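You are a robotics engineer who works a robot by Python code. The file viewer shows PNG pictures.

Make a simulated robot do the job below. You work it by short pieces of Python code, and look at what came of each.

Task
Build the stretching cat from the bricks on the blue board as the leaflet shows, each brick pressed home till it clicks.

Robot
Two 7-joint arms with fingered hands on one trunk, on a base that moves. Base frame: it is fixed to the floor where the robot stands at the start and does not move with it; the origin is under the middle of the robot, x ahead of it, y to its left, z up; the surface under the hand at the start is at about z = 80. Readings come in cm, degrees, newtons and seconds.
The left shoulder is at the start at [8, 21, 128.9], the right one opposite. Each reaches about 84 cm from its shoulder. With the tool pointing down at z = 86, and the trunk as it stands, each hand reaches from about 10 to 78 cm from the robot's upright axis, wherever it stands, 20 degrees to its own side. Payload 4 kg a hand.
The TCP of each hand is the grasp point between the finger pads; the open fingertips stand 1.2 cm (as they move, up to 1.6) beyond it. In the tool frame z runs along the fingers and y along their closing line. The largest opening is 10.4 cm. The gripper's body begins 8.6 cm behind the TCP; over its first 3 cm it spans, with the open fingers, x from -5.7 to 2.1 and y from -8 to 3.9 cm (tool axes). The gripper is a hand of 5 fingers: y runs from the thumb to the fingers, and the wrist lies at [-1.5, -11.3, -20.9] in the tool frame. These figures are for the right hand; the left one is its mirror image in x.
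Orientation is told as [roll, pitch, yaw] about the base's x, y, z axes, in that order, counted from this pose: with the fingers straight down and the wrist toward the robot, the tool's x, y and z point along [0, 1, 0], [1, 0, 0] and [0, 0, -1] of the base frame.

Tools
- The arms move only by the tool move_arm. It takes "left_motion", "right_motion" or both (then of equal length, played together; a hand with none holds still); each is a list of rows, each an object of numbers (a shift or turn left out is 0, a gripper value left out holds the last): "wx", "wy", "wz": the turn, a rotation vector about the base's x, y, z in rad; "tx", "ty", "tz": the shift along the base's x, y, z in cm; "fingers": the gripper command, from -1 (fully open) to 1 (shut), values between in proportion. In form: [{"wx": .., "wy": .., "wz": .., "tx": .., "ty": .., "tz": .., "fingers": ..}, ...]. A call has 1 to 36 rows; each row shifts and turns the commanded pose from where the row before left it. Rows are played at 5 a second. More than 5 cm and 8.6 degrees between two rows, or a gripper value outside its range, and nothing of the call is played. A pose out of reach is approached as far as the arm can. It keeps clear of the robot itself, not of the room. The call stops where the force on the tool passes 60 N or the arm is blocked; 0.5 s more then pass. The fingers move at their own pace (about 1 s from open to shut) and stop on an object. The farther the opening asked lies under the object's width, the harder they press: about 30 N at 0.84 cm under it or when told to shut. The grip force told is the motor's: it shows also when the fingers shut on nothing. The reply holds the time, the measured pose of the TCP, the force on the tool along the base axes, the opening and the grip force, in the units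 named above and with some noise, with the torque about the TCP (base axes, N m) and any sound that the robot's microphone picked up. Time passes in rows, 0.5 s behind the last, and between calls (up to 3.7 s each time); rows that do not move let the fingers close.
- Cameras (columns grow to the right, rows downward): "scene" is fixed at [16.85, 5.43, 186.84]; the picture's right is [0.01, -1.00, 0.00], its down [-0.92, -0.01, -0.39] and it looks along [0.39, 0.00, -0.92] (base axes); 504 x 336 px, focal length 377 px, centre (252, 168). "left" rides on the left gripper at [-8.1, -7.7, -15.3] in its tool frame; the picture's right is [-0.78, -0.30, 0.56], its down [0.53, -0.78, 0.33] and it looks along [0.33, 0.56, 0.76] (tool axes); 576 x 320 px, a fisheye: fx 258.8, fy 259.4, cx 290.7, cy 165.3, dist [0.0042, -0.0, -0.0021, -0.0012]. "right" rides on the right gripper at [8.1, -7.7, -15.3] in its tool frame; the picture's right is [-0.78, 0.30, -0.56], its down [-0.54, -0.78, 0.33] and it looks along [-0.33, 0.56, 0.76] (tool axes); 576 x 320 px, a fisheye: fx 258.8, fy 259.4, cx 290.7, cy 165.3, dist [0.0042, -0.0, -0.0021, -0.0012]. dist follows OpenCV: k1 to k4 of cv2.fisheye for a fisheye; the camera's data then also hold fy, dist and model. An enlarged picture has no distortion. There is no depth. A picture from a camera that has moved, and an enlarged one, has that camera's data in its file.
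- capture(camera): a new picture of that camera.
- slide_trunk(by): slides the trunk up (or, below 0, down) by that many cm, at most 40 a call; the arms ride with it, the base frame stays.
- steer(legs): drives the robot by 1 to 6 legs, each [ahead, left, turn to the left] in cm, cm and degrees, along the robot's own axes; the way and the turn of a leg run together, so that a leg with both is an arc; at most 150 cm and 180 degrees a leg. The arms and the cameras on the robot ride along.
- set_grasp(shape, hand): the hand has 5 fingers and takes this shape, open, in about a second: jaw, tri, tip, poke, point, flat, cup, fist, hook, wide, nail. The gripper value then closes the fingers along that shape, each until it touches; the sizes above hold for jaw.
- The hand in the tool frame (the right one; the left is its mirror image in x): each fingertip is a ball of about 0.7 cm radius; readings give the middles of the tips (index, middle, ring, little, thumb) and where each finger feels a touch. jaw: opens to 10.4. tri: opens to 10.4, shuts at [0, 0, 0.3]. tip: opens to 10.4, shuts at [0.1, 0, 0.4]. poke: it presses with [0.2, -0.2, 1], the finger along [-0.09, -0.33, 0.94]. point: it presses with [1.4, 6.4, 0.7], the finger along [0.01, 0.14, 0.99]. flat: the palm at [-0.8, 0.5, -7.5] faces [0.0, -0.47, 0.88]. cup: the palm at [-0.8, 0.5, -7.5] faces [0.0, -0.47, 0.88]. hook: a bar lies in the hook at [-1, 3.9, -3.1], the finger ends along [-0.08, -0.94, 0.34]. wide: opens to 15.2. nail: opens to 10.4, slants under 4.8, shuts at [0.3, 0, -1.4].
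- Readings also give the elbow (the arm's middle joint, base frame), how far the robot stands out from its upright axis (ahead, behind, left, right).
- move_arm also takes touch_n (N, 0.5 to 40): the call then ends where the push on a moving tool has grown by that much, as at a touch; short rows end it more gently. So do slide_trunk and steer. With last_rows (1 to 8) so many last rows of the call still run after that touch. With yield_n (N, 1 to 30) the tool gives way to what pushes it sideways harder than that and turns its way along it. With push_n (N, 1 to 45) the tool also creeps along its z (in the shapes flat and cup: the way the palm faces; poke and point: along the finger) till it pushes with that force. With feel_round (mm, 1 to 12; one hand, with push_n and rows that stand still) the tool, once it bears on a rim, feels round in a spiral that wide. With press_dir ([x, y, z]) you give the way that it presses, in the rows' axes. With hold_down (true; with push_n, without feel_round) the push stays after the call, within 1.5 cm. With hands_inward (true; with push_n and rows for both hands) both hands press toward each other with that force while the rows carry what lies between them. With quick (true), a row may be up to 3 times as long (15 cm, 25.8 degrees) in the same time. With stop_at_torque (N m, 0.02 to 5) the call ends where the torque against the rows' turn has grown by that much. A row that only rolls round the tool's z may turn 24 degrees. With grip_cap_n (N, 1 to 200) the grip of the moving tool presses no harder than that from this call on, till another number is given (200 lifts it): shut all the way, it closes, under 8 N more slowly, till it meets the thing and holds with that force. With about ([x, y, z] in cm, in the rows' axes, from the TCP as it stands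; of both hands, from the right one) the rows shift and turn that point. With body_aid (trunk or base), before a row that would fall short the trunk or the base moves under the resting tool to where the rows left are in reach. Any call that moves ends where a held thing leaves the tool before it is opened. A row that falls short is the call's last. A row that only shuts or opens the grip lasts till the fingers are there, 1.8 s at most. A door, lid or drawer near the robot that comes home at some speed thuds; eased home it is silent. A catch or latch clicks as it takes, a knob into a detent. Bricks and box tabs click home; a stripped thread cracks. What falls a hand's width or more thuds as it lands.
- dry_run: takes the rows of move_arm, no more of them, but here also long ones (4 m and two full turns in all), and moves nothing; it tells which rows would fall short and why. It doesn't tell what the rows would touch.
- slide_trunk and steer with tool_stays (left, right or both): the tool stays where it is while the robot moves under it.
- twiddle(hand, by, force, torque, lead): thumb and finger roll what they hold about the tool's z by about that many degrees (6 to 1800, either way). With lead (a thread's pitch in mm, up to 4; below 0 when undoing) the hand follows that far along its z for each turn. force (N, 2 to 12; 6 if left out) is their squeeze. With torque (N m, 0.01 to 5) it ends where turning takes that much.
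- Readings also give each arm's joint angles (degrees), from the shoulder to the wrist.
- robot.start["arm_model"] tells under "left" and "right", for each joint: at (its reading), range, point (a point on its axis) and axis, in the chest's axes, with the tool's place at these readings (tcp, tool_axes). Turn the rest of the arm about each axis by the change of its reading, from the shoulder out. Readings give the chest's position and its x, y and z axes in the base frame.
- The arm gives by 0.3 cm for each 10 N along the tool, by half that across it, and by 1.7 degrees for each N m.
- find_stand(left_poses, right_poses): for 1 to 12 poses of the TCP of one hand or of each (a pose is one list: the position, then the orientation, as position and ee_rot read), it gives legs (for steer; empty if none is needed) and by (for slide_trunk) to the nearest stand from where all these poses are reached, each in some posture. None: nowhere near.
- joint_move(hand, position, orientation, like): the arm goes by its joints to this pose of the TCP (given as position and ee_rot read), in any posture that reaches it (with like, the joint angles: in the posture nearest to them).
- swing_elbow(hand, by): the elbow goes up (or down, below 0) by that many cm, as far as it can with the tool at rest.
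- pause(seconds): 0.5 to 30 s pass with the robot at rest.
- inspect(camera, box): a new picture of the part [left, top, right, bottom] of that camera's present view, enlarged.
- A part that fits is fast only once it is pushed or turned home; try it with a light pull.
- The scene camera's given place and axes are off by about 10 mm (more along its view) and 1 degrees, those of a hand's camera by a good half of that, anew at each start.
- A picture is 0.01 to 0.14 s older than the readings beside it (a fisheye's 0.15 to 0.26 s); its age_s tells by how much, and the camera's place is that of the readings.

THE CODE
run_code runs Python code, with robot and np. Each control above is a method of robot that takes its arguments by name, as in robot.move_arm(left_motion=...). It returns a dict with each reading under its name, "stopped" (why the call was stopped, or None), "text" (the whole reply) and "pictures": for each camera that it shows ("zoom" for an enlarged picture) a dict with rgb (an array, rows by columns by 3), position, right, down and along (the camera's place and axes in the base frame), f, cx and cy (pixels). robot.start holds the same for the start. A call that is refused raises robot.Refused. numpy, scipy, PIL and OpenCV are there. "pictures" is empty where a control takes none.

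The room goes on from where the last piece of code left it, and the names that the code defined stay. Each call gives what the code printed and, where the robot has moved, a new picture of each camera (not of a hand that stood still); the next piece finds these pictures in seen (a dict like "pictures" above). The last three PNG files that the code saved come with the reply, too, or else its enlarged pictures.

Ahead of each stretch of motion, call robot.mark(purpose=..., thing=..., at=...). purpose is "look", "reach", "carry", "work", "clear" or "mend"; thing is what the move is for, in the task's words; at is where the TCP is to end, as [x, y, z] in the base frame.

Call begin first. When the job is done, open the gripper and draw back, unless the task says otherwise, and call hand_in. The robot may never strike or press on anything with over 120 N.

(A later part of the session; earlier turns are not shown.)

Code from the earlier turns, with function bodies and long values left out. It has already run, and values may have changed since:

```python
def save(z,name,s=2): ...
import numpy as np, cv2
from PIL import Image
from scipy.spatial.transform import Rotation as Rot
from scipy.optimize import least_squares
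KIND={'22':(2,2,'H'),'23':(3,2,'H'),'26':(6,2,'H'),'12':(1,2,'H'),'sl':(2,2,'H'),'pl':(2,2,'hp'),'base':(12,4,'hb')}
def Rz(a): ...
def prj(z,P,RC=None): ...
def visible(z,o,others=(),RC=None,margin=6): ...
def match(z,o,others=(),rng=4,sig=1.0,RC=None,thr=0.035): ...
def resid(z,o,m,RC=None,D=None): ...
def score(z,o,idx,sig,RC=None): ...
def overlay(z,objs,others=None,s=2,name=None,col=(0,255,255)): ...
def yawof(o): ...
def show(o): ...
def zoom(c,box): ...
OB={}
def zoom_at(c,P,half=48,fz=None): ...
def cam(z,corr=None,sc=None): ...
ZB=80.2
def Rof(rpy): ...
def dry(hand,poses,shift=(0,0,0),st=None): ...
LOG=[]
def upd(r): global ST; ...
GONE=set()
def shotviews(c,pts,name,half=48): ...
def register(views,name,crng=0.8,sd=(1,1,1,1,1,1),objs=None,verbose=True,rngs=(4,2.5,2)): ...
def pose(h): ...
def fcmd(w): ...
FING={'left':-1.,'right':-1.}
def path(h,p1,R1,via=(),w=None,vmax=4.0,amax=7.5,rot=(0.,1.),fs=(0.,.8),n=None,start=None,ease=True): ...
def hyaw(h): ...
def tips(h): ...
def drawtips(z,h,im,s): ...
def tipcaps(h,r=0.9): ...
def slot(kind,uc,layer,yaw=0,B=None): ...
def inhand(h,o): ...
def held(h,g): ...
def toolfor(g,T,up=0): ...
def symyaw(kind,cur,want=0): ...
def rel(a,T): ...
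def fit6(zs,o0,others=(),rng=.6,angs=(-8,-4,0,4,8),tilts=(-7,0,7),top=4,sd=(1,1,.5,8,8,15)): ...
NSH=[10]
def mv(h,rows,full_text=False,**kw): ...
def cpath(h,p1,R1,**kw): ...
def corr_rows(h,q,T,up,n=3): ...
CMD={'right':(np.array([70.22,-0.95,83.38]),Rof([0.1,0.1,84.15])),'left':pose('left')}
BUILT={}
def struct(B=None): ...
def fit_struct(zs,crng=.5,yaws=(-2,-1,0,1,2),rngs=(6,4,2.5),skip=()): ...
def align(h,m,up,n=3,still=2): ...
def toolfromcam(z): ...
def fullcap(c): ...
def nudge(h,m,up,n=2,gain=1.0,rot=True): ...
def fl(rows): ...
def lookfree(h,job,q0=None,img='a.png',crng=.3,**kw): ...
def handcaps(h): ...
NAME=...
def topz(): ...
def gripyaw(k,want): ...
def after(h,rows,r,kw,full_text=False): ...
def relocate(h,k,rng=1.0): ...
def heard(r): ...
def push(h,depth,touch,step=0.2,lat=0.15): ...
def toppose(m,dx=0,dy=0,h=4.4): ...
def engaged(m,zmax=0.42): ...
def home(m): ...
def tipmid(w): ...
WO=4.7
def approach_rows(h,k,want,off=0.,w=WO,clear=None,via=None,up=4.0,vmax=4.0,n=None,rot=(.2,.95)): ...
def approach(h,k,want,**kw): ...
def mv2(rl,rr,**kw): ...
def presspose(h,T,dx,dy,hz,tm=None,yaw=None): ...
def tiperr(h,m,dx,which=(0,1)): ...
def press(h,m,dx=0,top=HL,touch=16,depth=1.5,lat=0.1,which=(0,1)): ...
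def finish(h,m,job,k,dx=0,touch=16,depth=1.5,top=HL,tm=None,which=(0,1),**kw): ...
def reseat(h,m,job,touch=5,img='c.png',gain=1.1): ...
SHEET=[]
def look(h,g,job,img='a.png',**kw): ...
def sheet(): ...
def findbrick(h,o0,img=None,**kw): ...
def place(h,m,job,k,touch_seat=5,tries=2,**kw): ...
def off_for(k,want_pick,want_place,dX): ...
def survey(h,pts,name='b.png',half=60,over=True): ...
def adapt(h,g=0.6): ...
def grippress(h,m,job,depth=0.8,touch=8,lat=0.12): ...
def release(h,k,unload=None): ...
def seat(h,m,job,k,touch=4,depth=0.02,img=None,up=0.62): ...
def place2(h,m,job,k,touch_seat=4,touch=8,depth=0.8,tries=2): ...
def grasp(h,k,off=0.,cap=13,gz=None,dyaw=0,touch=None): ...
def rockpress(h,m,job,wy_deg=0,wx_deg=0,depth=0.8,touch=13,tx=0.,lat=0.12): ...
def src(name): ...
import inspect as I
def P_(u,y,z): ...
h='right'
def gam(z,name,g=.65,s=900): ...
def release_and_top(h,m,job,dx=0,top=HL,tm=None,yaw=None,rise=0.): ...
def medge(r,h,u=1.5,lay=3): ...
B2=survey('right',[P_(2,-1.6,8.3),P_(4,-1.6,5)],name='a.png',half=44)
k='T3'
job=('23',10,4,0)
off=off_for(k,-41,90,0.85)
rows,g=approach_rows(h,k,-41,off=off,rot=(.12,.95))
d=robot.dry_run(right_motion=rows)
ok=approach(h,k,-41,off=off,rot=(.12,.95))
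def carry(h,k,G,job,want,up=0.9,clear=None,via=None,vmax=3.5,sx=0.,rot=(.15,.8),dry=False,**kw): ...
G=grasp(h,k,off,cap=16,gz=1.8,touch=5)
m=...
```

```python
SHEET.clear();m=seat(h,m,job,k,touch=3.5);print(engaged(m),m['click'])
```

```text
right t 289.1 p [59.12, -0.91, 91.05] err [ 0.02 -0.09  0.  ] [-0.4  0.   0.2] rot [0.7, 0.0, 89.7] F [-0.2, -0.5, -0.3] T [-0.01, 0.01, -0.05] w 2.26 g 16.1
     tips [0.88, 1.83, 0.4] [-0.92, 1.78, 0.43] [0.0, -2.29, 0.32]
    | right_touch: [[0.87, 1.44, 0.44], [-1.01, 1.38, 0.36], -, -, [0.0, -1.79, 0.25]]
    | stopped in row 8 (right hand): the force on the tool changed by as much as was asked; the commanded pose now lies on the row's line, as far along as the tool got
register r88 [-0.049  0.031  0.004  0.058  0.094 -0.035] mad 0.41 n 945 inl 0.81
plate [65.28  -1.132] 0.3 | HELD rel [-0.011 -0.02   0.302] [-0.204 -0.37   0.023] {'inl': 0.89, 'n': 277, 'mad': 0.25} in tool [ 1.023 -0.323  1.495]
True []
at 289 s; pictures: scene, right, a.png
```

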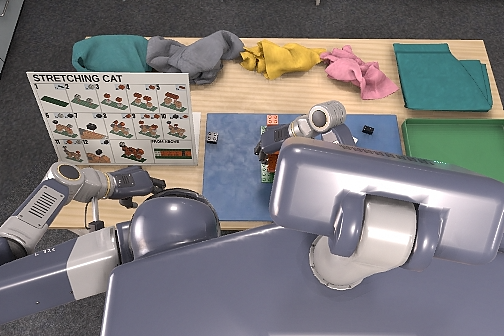

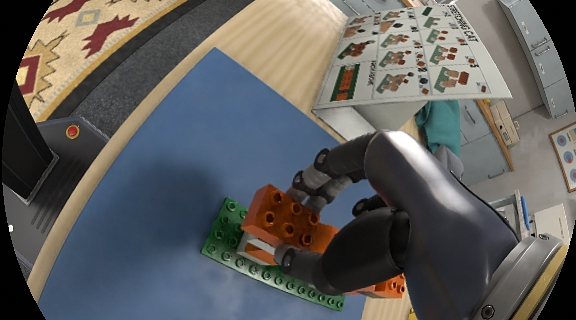

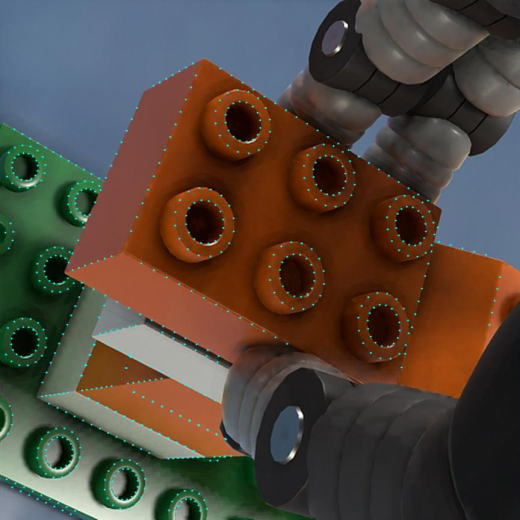

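```python
m,r=grippress(h,m,job,depth=1.3,touch=22);print(heard(r),home(m));medge(r,h,u=9.5)
if heard(r):
    BUILT[k]=job
    B2=survey('right',[P_(10,-1.6,8.3),P_(8.5,-1.6,4)],name='b.png',half=50)
    fullcap('left');gam(zoom_at('left',P_(9,1.6,8.0),24),'c.png')
```

```text
right t 291.1 p [59.12, -0.89, 90.48] err [-0.    0.08  0.74] [ 0.3 -0.1  0.3] rot [1.0, -0.8, 89.8] F [-2.6, 0.2, 17.0] T [-0.02, 0.04, 0.0] w 2.35 g 16.1
     tips [0.88, 1.83, 0.4] [-0.92, 1.78, 0.43] [0.0, -2.29, 0.32]
    | right_touch: [[0.96, 1.46, 0.38], [-0.87, 1.42, 0.47], -, -, [-0.01, -1.89, 0.33]]
    | heard: click
register r89 [-0.065 -0.055 -0.052 -0.074  0.15  -0.096] mad 0.42 n 929 inl 0.81
plate [65.247 -1.131] 0.08 | HELD rel [ 0.03  -0.049  0.01 ] [ 0.358 -0.212  0.081] {'inl': 0.9, 'n': 279, 'mad': 0.25} in tool [ 1.035 -0.332  1.371]
['heard: click'] True
   on the work: F [  2.6  -0.2 -17. ] M about edge [-1.6  9.3 -0.7]
register r90 [-0.071 -0.23  -0.004 -0.47   0.115 -0.244] mad 0.41 n 1694 inl 0.8
W4 [-0.02 -0.02  0.03] [-0.4  0.5 -0.3] {'inl': 0.96, 'n': 106, 'mad': 0.17}
O1 [ 0.02  0.   -0.01] [ 0.4 -0.3 -0.2] {'inl': 0.71, 'n': 48, 'mad': 0.14}
T1 [0.   0.   0.01] [-0.1  0.2  0.2] {'inl': 0.47, 'n': 19, 'mad': 0.11}
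W2 [ 0.01 -0.01  0.01] [-0.4 -0.2 -0. ] {'inl': 1.0, 'n': 48, 'mad': 0.17}
T3 [ 0.01 -0.01  0.01] [-0.  -0.3 -0.1] {'inl': 0.9, 'n': 446, 'mad': 0.26}
at 291 s; pictures: scene, right, a.png, b.png, c.png
```

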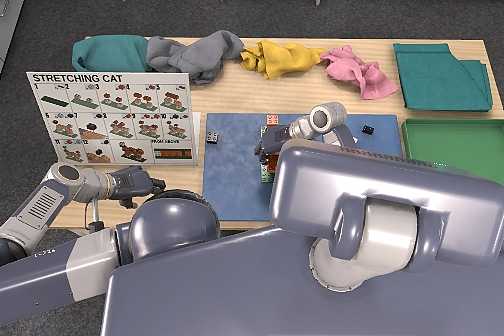

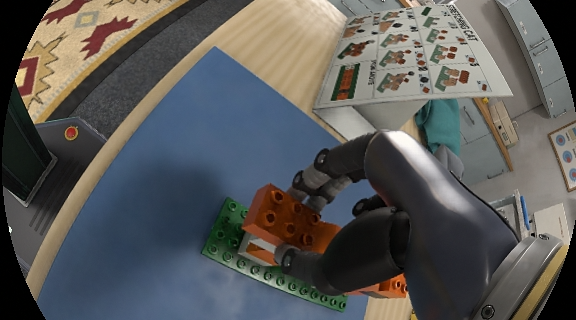

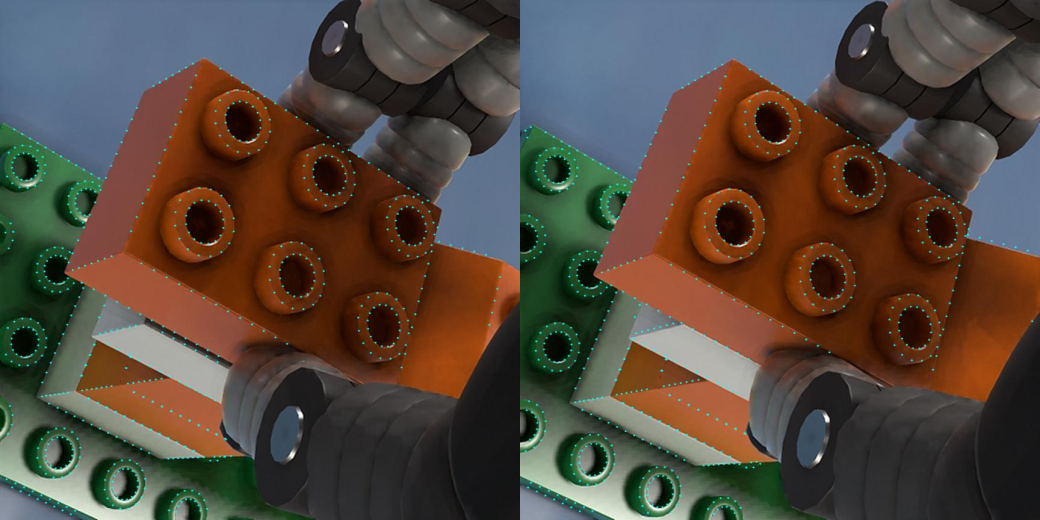

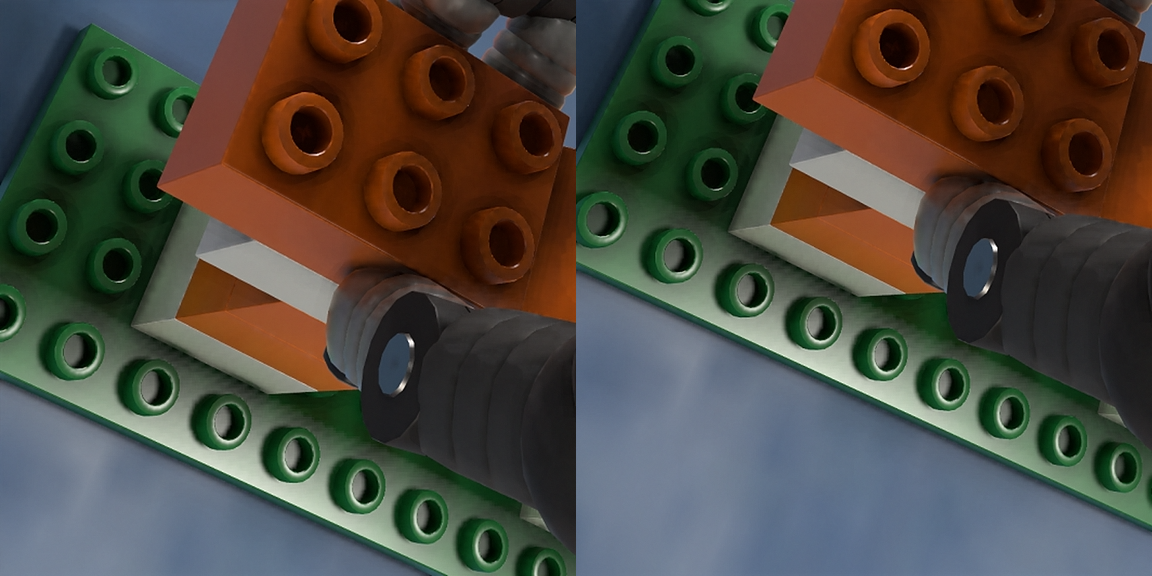

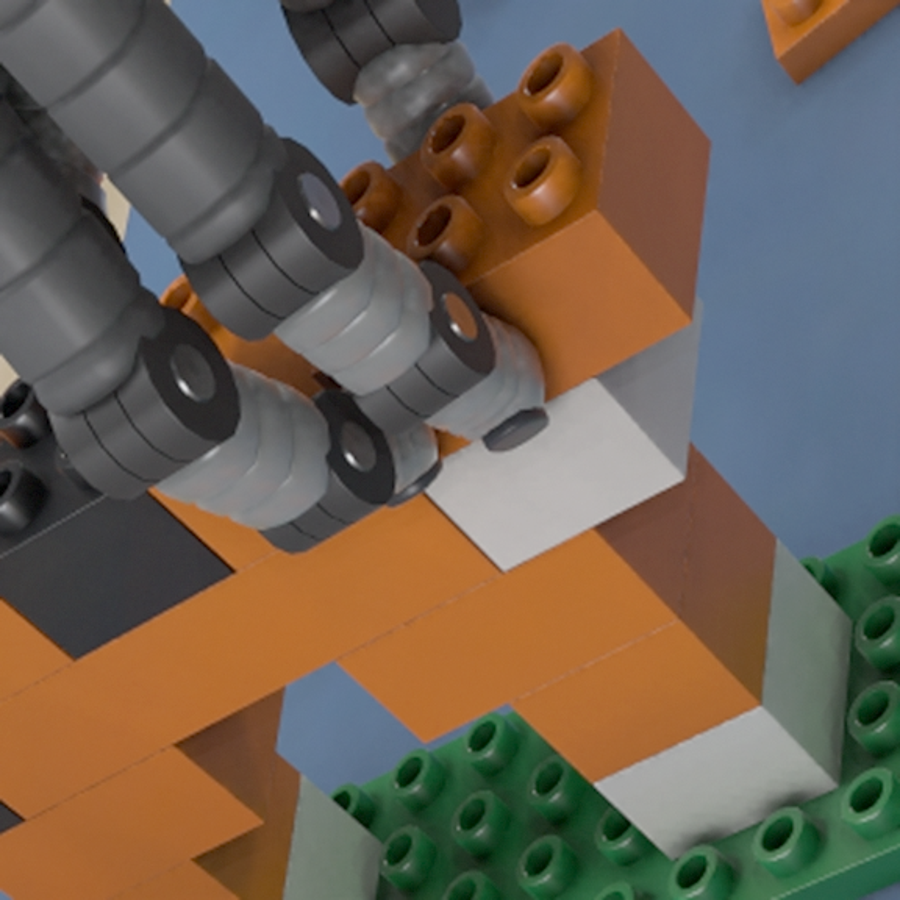

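```python
OB['B']=B2 if abs(B2['t'][1]+1.13)<.15 else OB['B']
z1=zoom('scene',[40,108,124,164]);z2=zoom('scene',[112,108,196,164]);z3=zoom('scene',[120,80,204,136])
for z,n in ((z1,'a.png'),(z2,'b.png'),(z3,'c.png')):save(z,n,s=2)
```

```text
at 291 s; pictures: a.png, b.png, c.png
```

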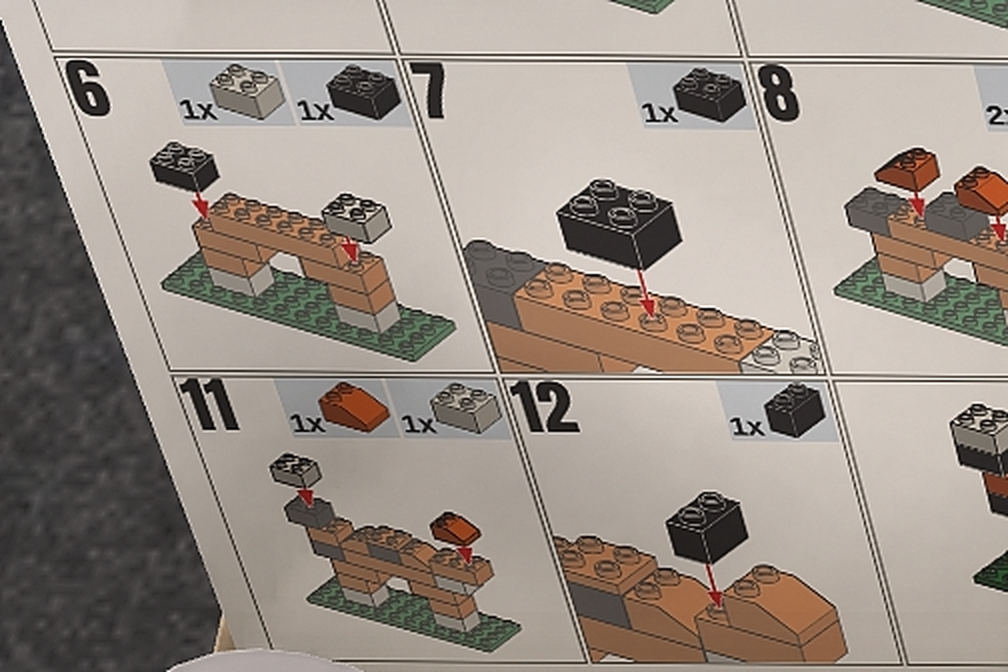

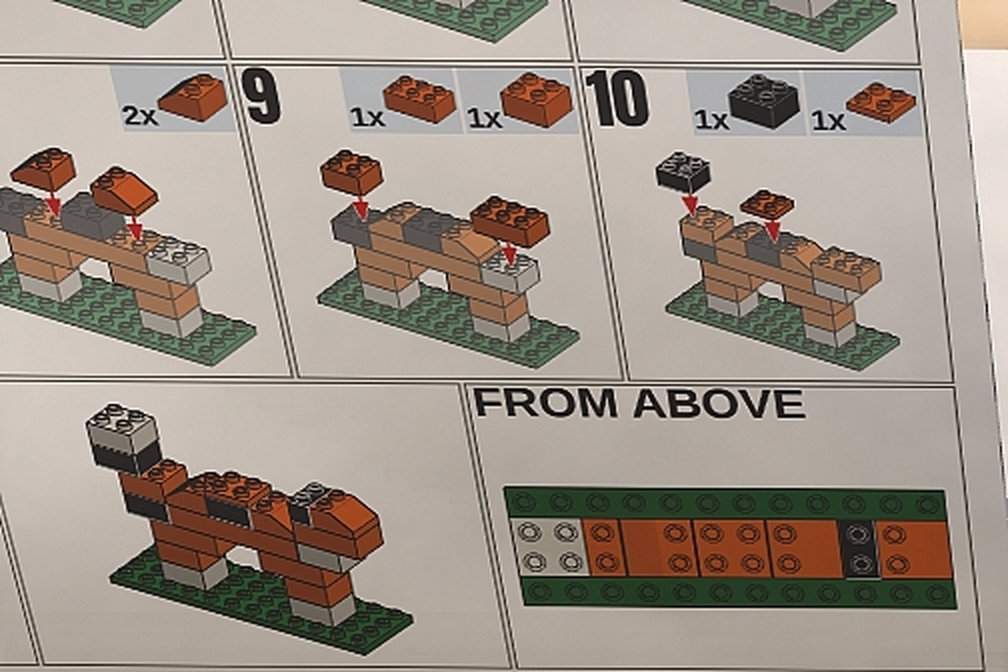

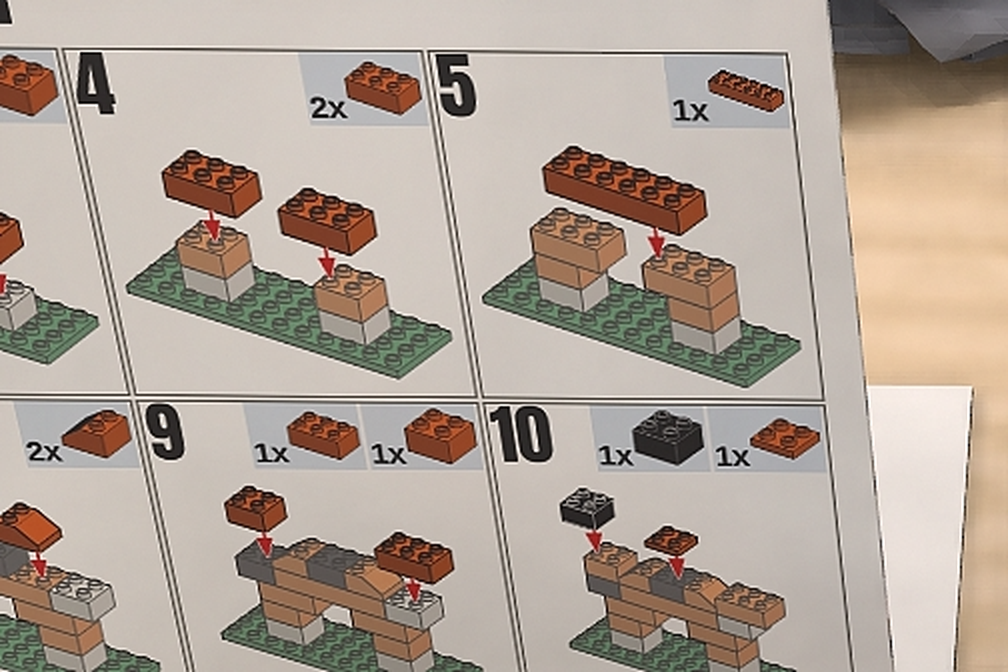

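```python
def letgo_approach(h,kprev,k,want,dry=False,**kw):
    """open while unloading, then on to the next brick in one call"""
    p=pose(h)[0];p0,R0_=CMD[h];u=float(np.clip(p[2]-p0[2]-0.15,0,.8));sv=(CMD[h],FING[h])
    CMD[h]=(p0+[0,0,u],R0_);FING[h]=fcmd(WO)
    try: rows,g=approach_rows(h,k,want,**kw)
    finally: CMD[h],FING[h]=sv
    first=[{'tz':u,'fingers':float(fcmd(WO))}]
    d=robot.dry_run(**{h+'_motion':(first+rows)[:36]});print(len(rows),d['text'][:400])
    if dry or not d['text'].startswith('every row is in reach'):return None
    robot.mark(purpose='clear',thing=NAME[kprev[0]],at=(p+[0,0,3]).tolist());mv(h,first)
    robot.mark(purpose='reach',thing=NAME[k[0]],at=g.tolist());mv(h,rows);return relocate(h,k)
k='PL';job=('pl',5.5,5,0);off=off_for(k,105,90,0.)
SHEET.clear();ok=letgo_approach(h,'T3',k,105,up=2.6,clear=94.0);print(ok,show(OB[k]))
```

```text
9 every row is in reach
right fingertips at the last pose, as now bent (base frame): [[59.2, -16.8, 84.7], [60.9, -16.3, 84.7], [63.1, -18.0, 91.6], [64.3, -17.9, 92.2], [61.2, -20.5, 84.8]]
  right t 291.8 p [59.27, -1.02, 90.15] err [ 0.15 -0.05 -0.1 ] [-0.   0.2  0. ] rot [1.3, -0.5, 89.5] F [0.2, 0.2, 0.2] T [-0.01, 0.0, 0.01] w 2.85 g 0.2
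     tips [0.98, 2.16, 0.54] [-0.97, 2.11, 0.37] [-0.01, -2.61, 0.26]
    | right_touch: [-, [-0.99, 1.51, 0.38], -, -, -]
  right t 293.8 p [60.39, -18.39, 85.04] err [-0.1  -0.19 -0.12] [0.2 0.4 0.2] rot [0.3, -0.3, 105.4] F [-0.6, -0.3, 0.2] T [0.02, 0.0, 0.03] w 4.7 g 0.0
     tips [0.72, 3.11, 0.38] [-0.92, 2.99, 0.44] [0.09, -3.19, 0.32]
found pl t=[ 60.518 -18.709  80.763] rpy=[-0.    0.   15.61] 0.62 {'inl': 0.45, 'n': 148, 'mad': 0.67}
moved by [ 0.03 -0.5  -0.  ] 0.4
False pl t=[ 60.491 -18.204  80.763] rpy=[ 0.    0.   15.19]
at 294 s; pictures: scene, right, a.png
```

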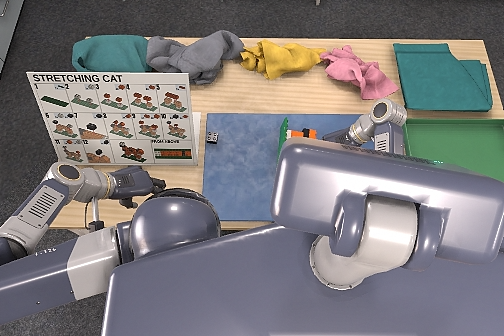

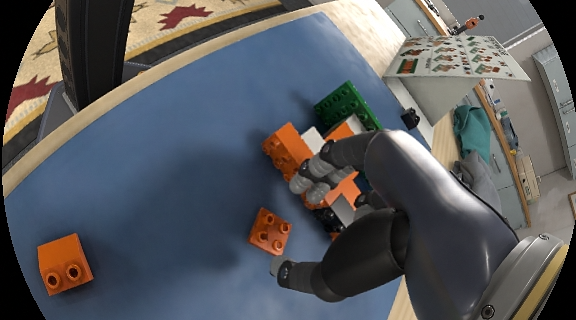

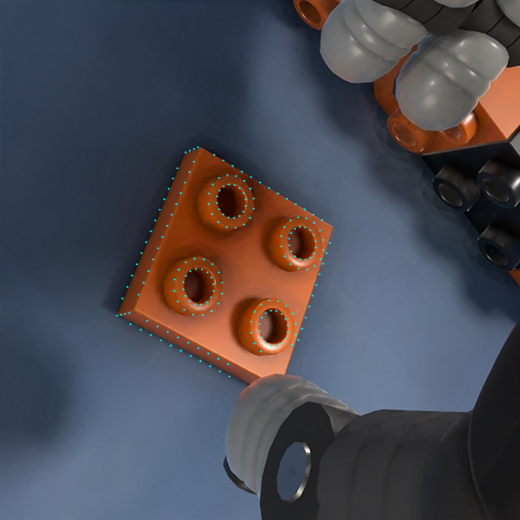

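```python
for r in LOG[-2:]: print([l for l in r['text'].split('\n') if 'heard' in l or 'stopped' in l])
rows=LOG[-1]['rows'][1];p=np.array(LOG[-2]['cmd'])
for x in rows:
    p=p+[x.get('tx',0),x.get('ty',0),x.get('tz',0)];print(p.round(2),x.get('fingers'))
fullcap('left');fullcap('right');fullcap('scene')
c=np.array([65,-8,82.5])
gam(zoom_at('left',c,70),'a.png',g=.8);gam(zoom_at('right',c,100),'b.png',g=.8);save(zoom_at('scene',c,48),'c.png',s=2)
```

```text
[]
[]
[59.12 -0.97 91.19] 0.09615384615384615
[59.26 -2.73 93.08] 0.09615384615384615
[59.56 -6.46 92.85] 0.09615384615384615
[ 59.85 -10.13  92.1 ] 0.09615384615384615
[ 60.13 -13.68  90.9 ] 0.09615384615384615
[ 60.36 -16.53  88.51] 0.09615384615384615
[ 60.46 -17.84  86.03] 0.09615384615384615
[ 60.49 -18.2   85.16] 0.09615384615384615
[ 60.49 -18.2   85.16] None
at 294 s; pictures: a.png, b.png, c.png
```

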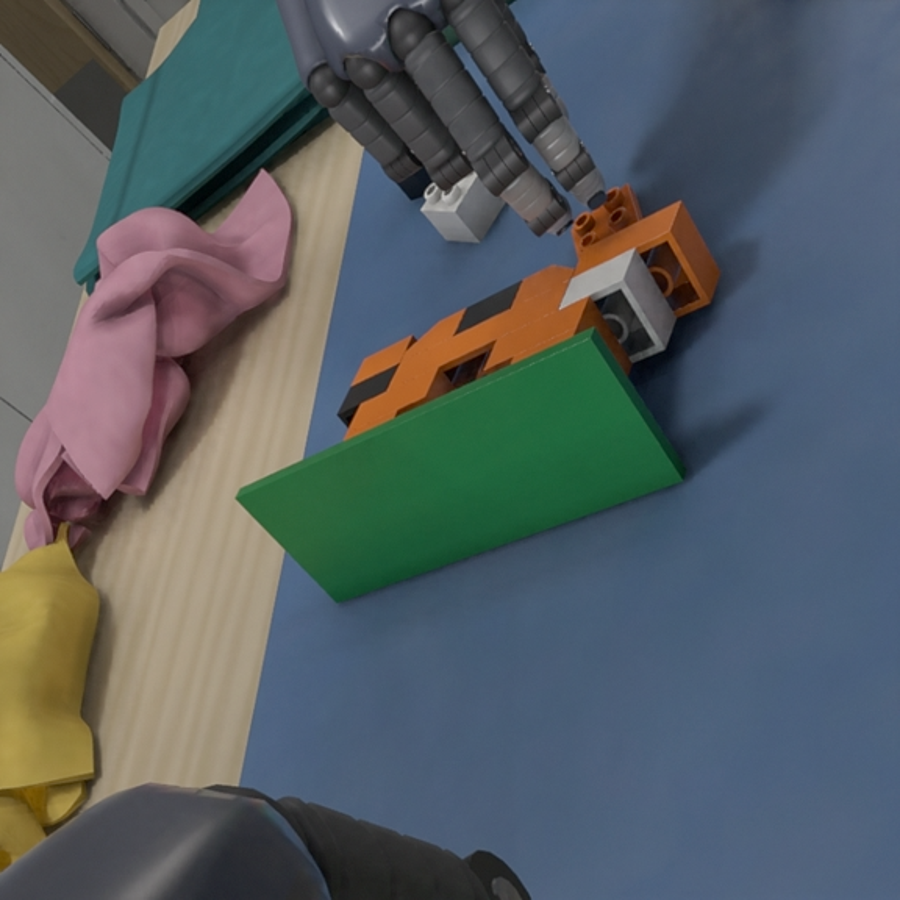

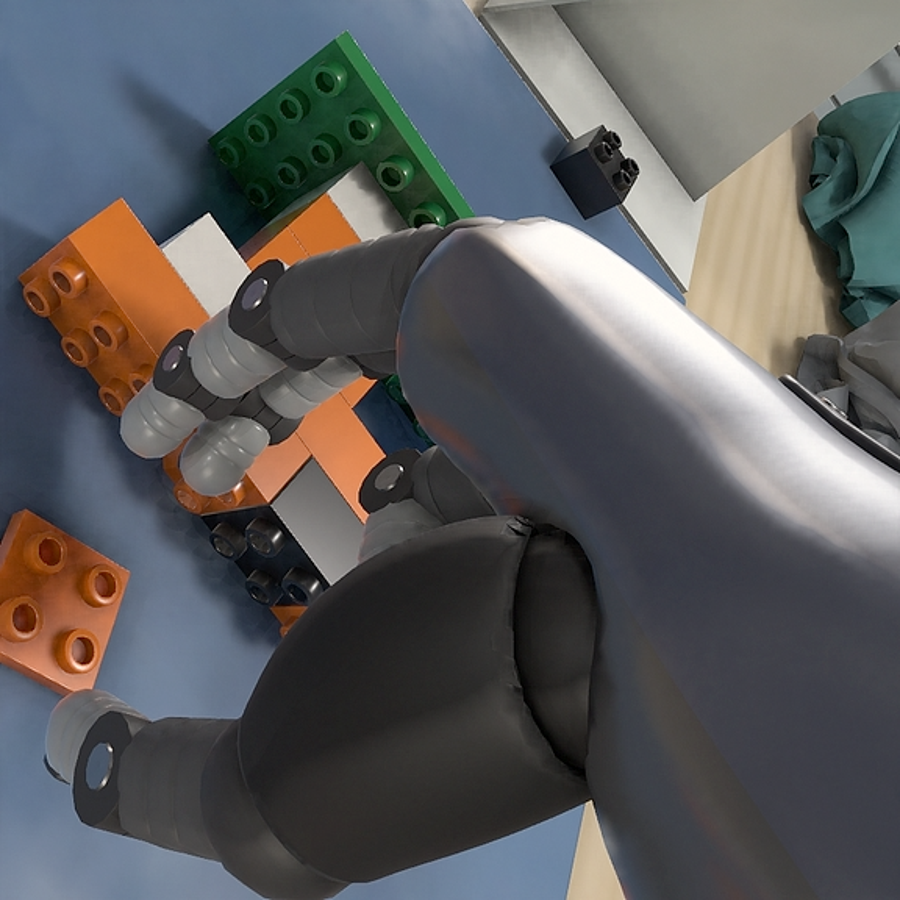

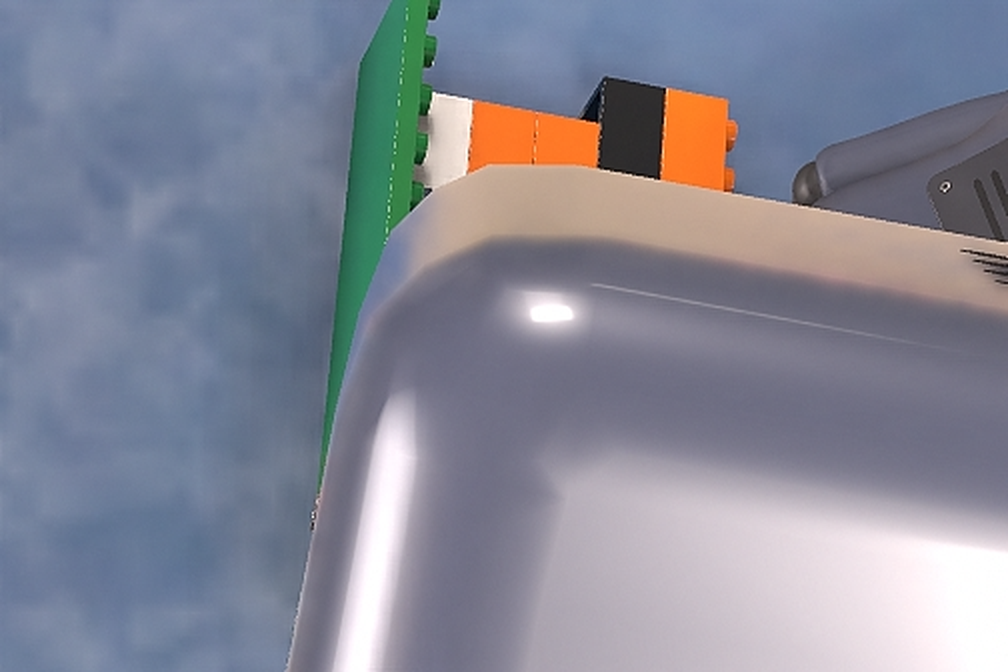

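```python
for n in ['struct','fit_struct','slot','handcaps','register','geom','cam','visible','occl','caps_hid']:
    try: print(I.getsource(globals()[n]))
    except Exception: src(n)
print(robot.start['arm_model']['left'])
print(KIND)
```

```text
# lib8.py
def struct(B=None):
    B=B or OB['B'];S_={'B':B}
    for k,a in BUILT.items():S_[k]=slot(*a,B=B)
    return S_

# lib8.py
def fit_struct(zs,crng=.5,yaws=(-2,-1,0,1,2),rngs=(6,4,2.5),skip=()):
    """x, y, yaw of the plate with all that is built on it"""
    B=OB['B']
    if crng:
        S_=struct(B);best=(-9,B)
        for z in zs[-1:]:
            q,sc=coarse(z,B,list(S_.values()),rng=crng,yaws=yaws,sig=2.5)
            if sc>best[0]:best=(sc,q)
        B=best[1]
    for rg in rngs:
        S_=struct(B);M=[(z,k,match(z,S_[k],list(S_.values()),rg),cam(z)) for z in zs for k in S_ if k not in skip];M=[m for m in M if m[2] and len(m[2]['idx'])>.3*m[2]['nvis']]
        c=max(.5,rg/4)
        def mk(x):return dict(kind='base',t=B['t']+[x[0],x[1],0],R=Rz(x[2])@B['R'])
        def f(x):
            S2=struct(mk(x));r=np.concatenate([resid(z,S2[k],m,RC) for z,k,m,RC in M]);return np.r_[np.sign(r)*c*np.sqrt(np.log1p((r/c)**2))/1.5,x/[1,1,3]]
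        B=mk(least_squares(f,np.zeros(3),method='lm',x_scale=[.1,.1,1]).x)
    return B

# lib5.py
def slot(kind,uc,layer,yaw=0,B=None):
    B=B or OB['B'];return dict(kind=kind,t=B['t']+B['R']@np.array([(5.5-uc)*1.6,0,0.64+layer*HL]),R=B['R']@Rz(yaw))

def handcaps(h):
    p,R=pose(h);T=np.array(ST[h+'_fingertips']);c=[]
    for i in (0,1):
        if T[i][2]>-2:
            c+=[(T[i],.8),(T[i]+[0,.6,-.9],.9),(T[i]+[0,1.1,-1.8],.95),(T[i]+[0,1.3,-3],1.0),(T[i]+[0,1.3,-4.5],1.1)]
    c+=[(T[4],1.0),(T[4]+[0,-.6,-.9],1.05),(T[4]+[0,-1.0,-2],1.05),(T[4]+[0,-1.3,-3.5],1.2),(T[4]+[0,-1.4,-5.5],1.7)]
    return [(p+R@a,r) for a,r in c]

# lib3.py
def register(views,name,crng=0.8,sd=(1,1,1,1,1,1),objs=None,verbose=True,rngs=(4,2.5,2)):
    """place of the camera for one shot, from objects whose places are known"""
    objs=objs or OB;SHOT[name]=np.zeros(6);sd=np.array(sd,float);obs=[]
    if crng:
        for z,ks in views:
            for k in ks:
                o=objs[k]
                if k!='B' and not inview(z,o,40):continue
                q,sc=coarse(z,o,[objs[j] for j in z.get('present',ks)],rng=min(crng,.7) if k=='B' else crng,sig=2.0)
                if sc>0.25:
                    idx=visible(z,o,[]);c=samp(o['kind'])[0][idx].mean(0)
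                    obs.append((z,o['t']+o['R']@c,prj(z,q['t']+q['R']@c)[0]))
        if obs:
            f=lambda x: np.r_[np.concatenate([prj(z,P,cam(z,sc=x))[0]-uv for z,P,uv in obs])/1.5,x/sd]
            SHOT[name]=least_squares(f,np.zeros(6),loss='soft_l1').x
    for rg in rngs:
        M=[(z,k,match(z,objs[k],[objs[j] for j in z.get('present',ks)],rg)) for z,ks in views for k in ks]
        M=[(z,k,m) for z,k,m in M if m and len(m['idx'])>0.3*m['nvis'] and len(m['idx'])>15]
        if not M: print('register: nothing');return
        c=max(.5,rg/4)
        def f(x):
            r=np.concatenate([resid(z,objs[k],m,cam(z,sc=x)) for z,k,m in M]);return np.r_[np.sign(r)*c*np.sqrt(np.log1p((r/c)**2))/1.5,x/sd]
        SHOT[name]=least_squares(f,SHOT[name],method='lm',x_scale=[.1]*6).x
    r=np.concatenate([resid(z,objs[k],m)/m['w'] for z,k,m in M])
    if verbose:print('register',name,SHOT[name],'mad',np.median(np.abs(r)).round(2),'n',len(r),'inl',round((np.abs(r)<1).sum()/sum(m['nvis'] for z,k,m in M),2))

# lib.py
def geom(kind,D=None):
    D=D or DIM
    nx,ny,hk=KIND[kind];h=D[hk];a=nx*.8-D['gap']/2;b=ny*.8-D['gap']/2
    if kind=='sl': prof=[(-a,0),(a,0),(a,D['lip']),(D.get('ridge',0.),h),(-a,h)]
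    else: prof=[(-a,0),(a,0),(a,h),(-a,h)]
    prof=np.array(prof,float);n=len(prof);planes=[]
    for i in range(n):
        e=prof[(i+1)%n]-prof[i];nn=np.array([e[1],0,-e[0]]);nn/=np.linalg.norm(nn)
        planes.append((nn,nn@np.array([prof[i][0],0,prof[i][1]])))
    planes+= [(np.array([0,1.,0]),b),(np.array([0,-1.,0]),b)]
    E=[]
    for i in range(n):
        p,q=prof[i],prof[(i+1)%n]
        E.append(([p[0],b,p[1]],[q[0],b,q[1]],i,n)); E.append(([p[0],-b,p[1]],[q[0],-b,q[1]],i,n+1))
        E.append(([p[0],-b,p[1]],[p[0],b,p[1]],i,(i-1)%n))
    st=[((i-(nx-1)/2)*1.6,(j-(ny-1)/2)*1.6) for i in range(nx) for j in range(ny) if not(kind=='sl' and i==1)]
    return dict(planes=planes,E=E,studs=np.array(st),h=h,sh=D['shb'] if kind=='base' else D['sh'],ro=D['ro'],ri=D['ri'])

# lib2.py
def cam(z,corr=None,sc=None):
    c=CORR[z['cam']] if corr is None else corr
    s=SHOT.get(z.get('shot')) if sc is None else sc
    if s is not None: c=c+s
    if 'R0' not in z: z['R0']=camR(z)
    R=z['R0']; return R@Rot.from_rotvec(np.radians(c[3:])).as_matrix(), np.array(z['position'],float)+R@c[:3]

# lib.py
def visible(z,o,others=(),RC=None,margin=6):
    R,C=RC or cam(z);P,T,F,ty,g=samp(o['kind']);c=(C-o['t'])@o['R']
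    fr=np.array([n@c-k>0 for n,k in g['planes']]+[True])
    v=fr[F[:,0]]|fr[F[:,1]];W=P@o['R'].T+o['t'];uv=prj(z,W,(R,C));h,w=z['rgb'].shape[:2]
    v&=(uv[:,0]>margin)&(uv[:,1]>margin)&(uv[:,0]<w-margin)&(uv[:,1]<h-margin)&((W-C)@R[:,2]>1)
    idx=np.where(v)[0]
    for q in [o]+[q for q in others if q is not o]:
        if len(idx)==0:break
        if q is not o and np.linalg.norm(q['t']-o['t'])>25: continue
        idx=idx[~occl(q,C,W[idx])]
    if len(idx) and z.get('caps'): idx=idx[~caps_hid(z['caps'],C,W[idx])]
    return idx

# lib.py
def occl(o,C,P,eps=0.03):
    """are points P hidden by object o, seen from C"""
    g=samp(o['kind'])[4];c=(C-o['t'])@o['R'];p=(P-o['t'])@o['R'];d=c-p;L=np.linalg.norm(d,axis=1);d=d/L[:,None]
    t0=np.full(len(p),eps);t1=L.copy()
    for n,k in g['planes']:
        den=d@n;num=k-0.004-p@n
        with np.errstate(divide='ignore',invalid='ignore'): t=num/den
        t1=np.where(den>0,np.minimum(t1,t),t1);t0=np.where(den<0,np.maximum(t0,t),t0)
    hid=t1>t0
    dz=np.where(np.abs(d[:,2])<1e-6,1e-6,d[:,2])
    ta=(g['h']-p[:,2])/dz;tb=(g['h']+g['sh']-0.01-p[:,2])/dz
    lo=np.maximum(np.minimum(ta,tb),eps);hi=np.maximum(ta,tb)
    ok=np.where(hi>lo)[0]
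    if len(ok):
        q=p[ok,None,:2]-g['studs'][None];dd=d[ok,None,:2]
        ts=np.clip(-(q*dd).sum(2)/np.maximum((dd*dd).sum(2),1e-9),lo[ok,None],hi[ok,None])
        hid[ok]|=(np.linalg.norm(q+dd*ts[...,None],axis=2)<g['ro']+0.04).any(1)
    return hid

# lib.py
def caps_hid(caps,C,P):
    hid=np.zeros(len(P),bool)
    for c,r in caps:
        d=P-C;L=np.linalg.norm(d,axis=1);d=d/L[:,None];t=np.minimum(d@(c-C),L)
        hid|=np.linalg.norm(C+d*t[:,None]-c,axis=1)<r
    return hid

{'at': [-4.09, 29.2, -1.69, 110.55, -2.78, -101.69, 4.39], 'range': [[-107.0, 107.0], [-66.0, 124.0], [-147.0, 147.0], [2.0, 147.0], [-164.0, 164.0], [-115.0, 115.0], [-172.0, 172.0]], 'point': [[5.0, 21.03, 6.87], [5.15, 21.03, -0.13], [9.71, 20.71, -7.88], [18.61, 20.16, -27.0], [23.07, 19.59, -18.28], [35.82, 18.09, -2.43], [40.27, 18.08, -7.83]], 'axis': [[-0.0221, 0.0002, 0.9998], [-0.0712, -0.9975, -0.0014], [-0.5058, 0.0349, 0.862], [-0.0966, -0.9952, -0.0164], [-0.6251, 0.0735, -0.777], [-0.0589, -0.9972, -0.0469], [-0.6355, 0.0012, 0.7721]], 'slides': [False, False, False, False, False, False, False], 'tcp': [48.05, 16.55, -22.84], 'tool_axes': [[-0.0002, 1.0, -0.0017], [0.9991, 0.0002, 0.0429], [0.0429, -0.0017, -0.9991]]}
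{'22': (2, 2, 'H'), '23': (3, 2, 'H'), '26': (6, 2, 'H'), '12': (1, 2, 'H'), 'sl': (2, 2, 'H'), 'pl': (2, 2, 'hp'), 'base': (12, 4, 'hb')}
at 294 s; pictures: none, as the robot has not moved
```

```python
BUP=dict(OB['B'])
def RX(a): return Rot.from_euler('x',a,degrees=True).as_matrix()
def lying(x,y,yaw,roll=99.):
    R=Rz(yaw)@RX(roll);e=np.array([x,y,ZB])   # e: middle of the plate's right edge (top corner touches the board)
    return dict(kind='base',t=e-R@np.array([0,-3.19,0.64 if roll>90 else 0]),R=R)
def shots(spec):
    zs=[]
    for hh,pts,half in spec:
        fullcap(hh);NSH[0]+=1
        for p in pts:
            z=zoom_at(hh,p,half);z['shot']=hh[0]+str(NSH[0]);z['caps']=handcaps('right')+handcaps('left');z['present']=['B']+list(BUILT);zs.append(z)
    return zs
zs=shots([('left',[[65,-8,83]],56),('right',[[59,-9,84]],70)])
def sc_all(z,B,sig=3):
    S_=struct(B);RC=cam(z);t=0;n=0
    for k in ('B','T3','W2','K2','O3','K3','S1','W4','L'):
        idx=visible(z,S_[k],list(S_.values()),RC)[::3]
        if len(idx)>3:t+=score(z,S_[k],idx,sig,RC)*len(idx)**.5;n+=len(idx)**.5
    return t/max(n,1)
Image.fromarray(np.hstack([overlay(z,list(struct(lying(65.3,-4.9,0)).values()),s=1.4) for z in zs])).save('a.png')
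```

```text
at 294 s; pictures: a.png
```

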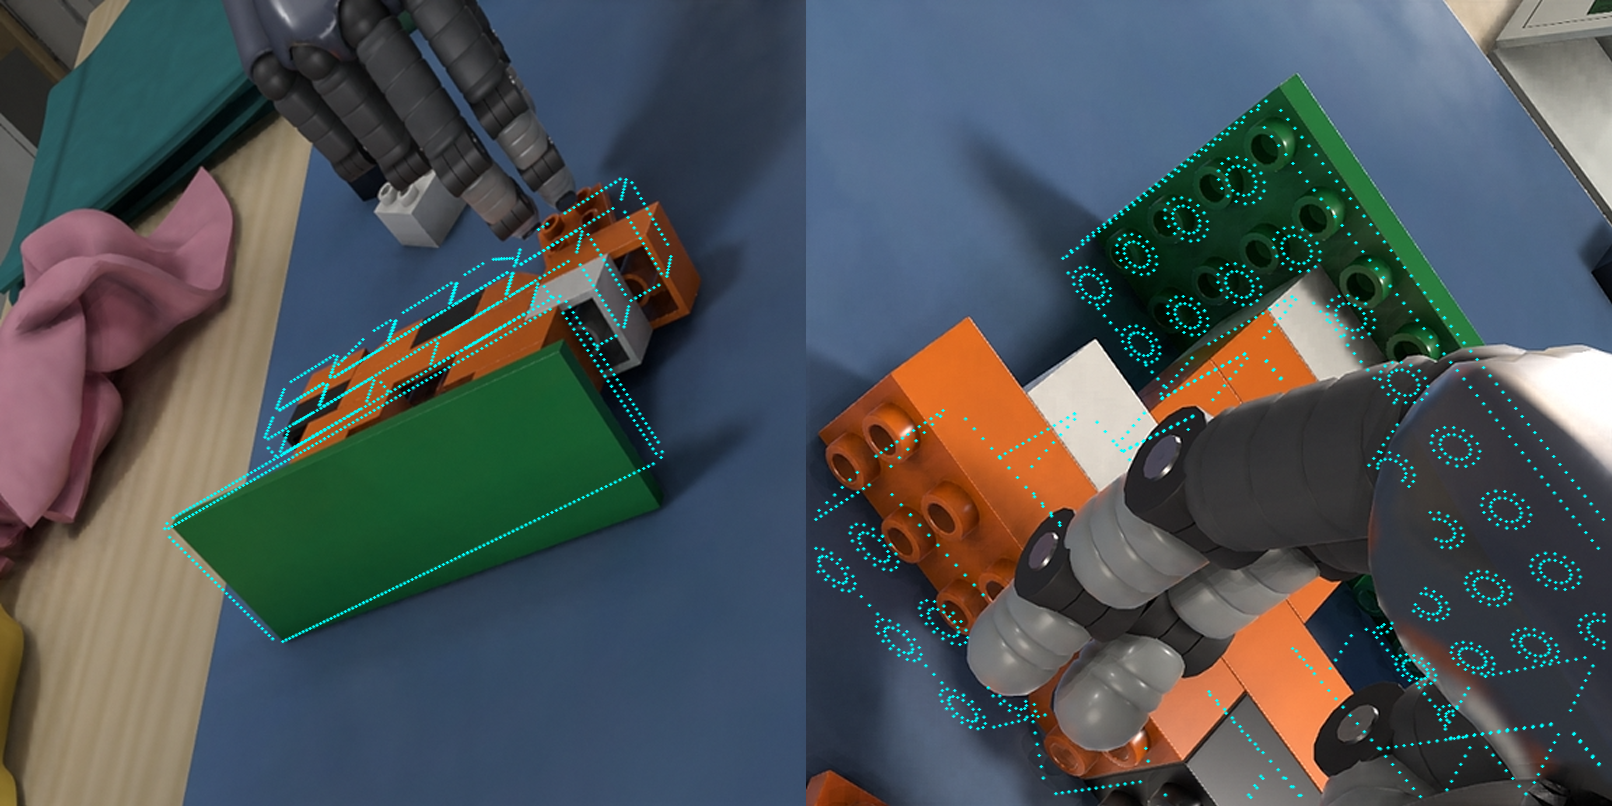

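```python
obs=[(0,(-9.6,-3.2,0),(661,509)),(0,(-9.6,3.2,0),(560,352)),(0,(9.6,3.2,0),(172,528)),(0,(9.6,-3.2,0),(282,641)),
(1,(-9.6,1.6,8.32),(164,318)),(1,(-9.6,1.6,10.24),(84,374)),(1,(-9.6,3.2,.64),(476,87)),(1,(-8,1.6,6.4),(291,340))]
def f(x):
    B=lying(*x);return np.concatenate([prj(zs[i],B['t']+B['R']@np.array(P))[0]-np.array(uv)/1.4 for i,P,uv in obs])
s=least_squares(f,[65,-4,0,99.5]);print(s.x,s.fun.round(1))
def fit_struct6(zs,B,rngs=(7,5,3,2),sd=(1,1,.15,3,.5,3)):
    B0=B;sd=np.array(sd,float)
    def mk(B,x):
        c=B['t']+B['R'][:,2]*4;dR=Rot.from_rotvec(np.radians(x[3:])).as_matrix();return dict(kind='base',R=dR@B['R'],t=c+x[:3]+dR@(B['t']-c))
    x=np.zeros(6)
    for rg in rngs:
        S_=struct(mk(B0,x));M=[(z,k,match(z,S_[k],list(S_.values()),rg),cam(z)) for z in zs for k in S_];M=[m for m in M if m[2] and len(m[2]['idx'])>.3*m[2]['nvis']];c=max(.5,rg/4)
        def f(x):
            S2=struct(mk(B0,x));r=np.concatenate([resid(z,S2[k],m,RC) for z,k,m,RC in M]);return np.r_[np.sign(r)*c*np.sqrt(np.log1p((r/c)**2))/1.5,x/sd*3]
        s=least_squares(f,x,method='lm',x_scale=[.1,.1,.1,1,1,1]);x=s.x
    print('fit',x.round(2),'n',len(s.fun),'med',np.median(np.abs(s.fun)).round(2));return mk(B0,x)
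BL=lying(*s.x)
BL1=fit_struct6(zs[:1],BL);BL2=fit_struct6(zs[1:],BL);print(show(BL));print(show(BL1));print(show(BL2))
Image.fromarray(np.hstack([overlay(z,list(struct(B).values()),s=1.4) for z,B in zip(zs,(BL1,BL2))])).save('a.png')
```

```text
[ 65.398  -3.974  -6.004 101.177] [-5.1 -2.8 -5.3 -5.7 -5.2 -2.2 -4.4  1.9 -1.1 -0.7 -1.4  2.   3.  -6.7  0.6 -2.1]
fit [-0.34  0.15  0.03 -1.81  0.21 -0.71] n 851 med 0.14
fit [-0.03 -0.04 -0.07 -0.86  0.12 -0.39] n 447 med 0.19
base t=[65.399 -3.964 84.017] rpy=[101.18   0.    -6.  ]
base t=[65.115 -3.802 83.921] rpy=[99.35  0.01 -6.72]
base t=[65.398 -3.996 83.889] rpy=[100.31   0.03  -6.39]
at 294 s; pictures: a.png
```

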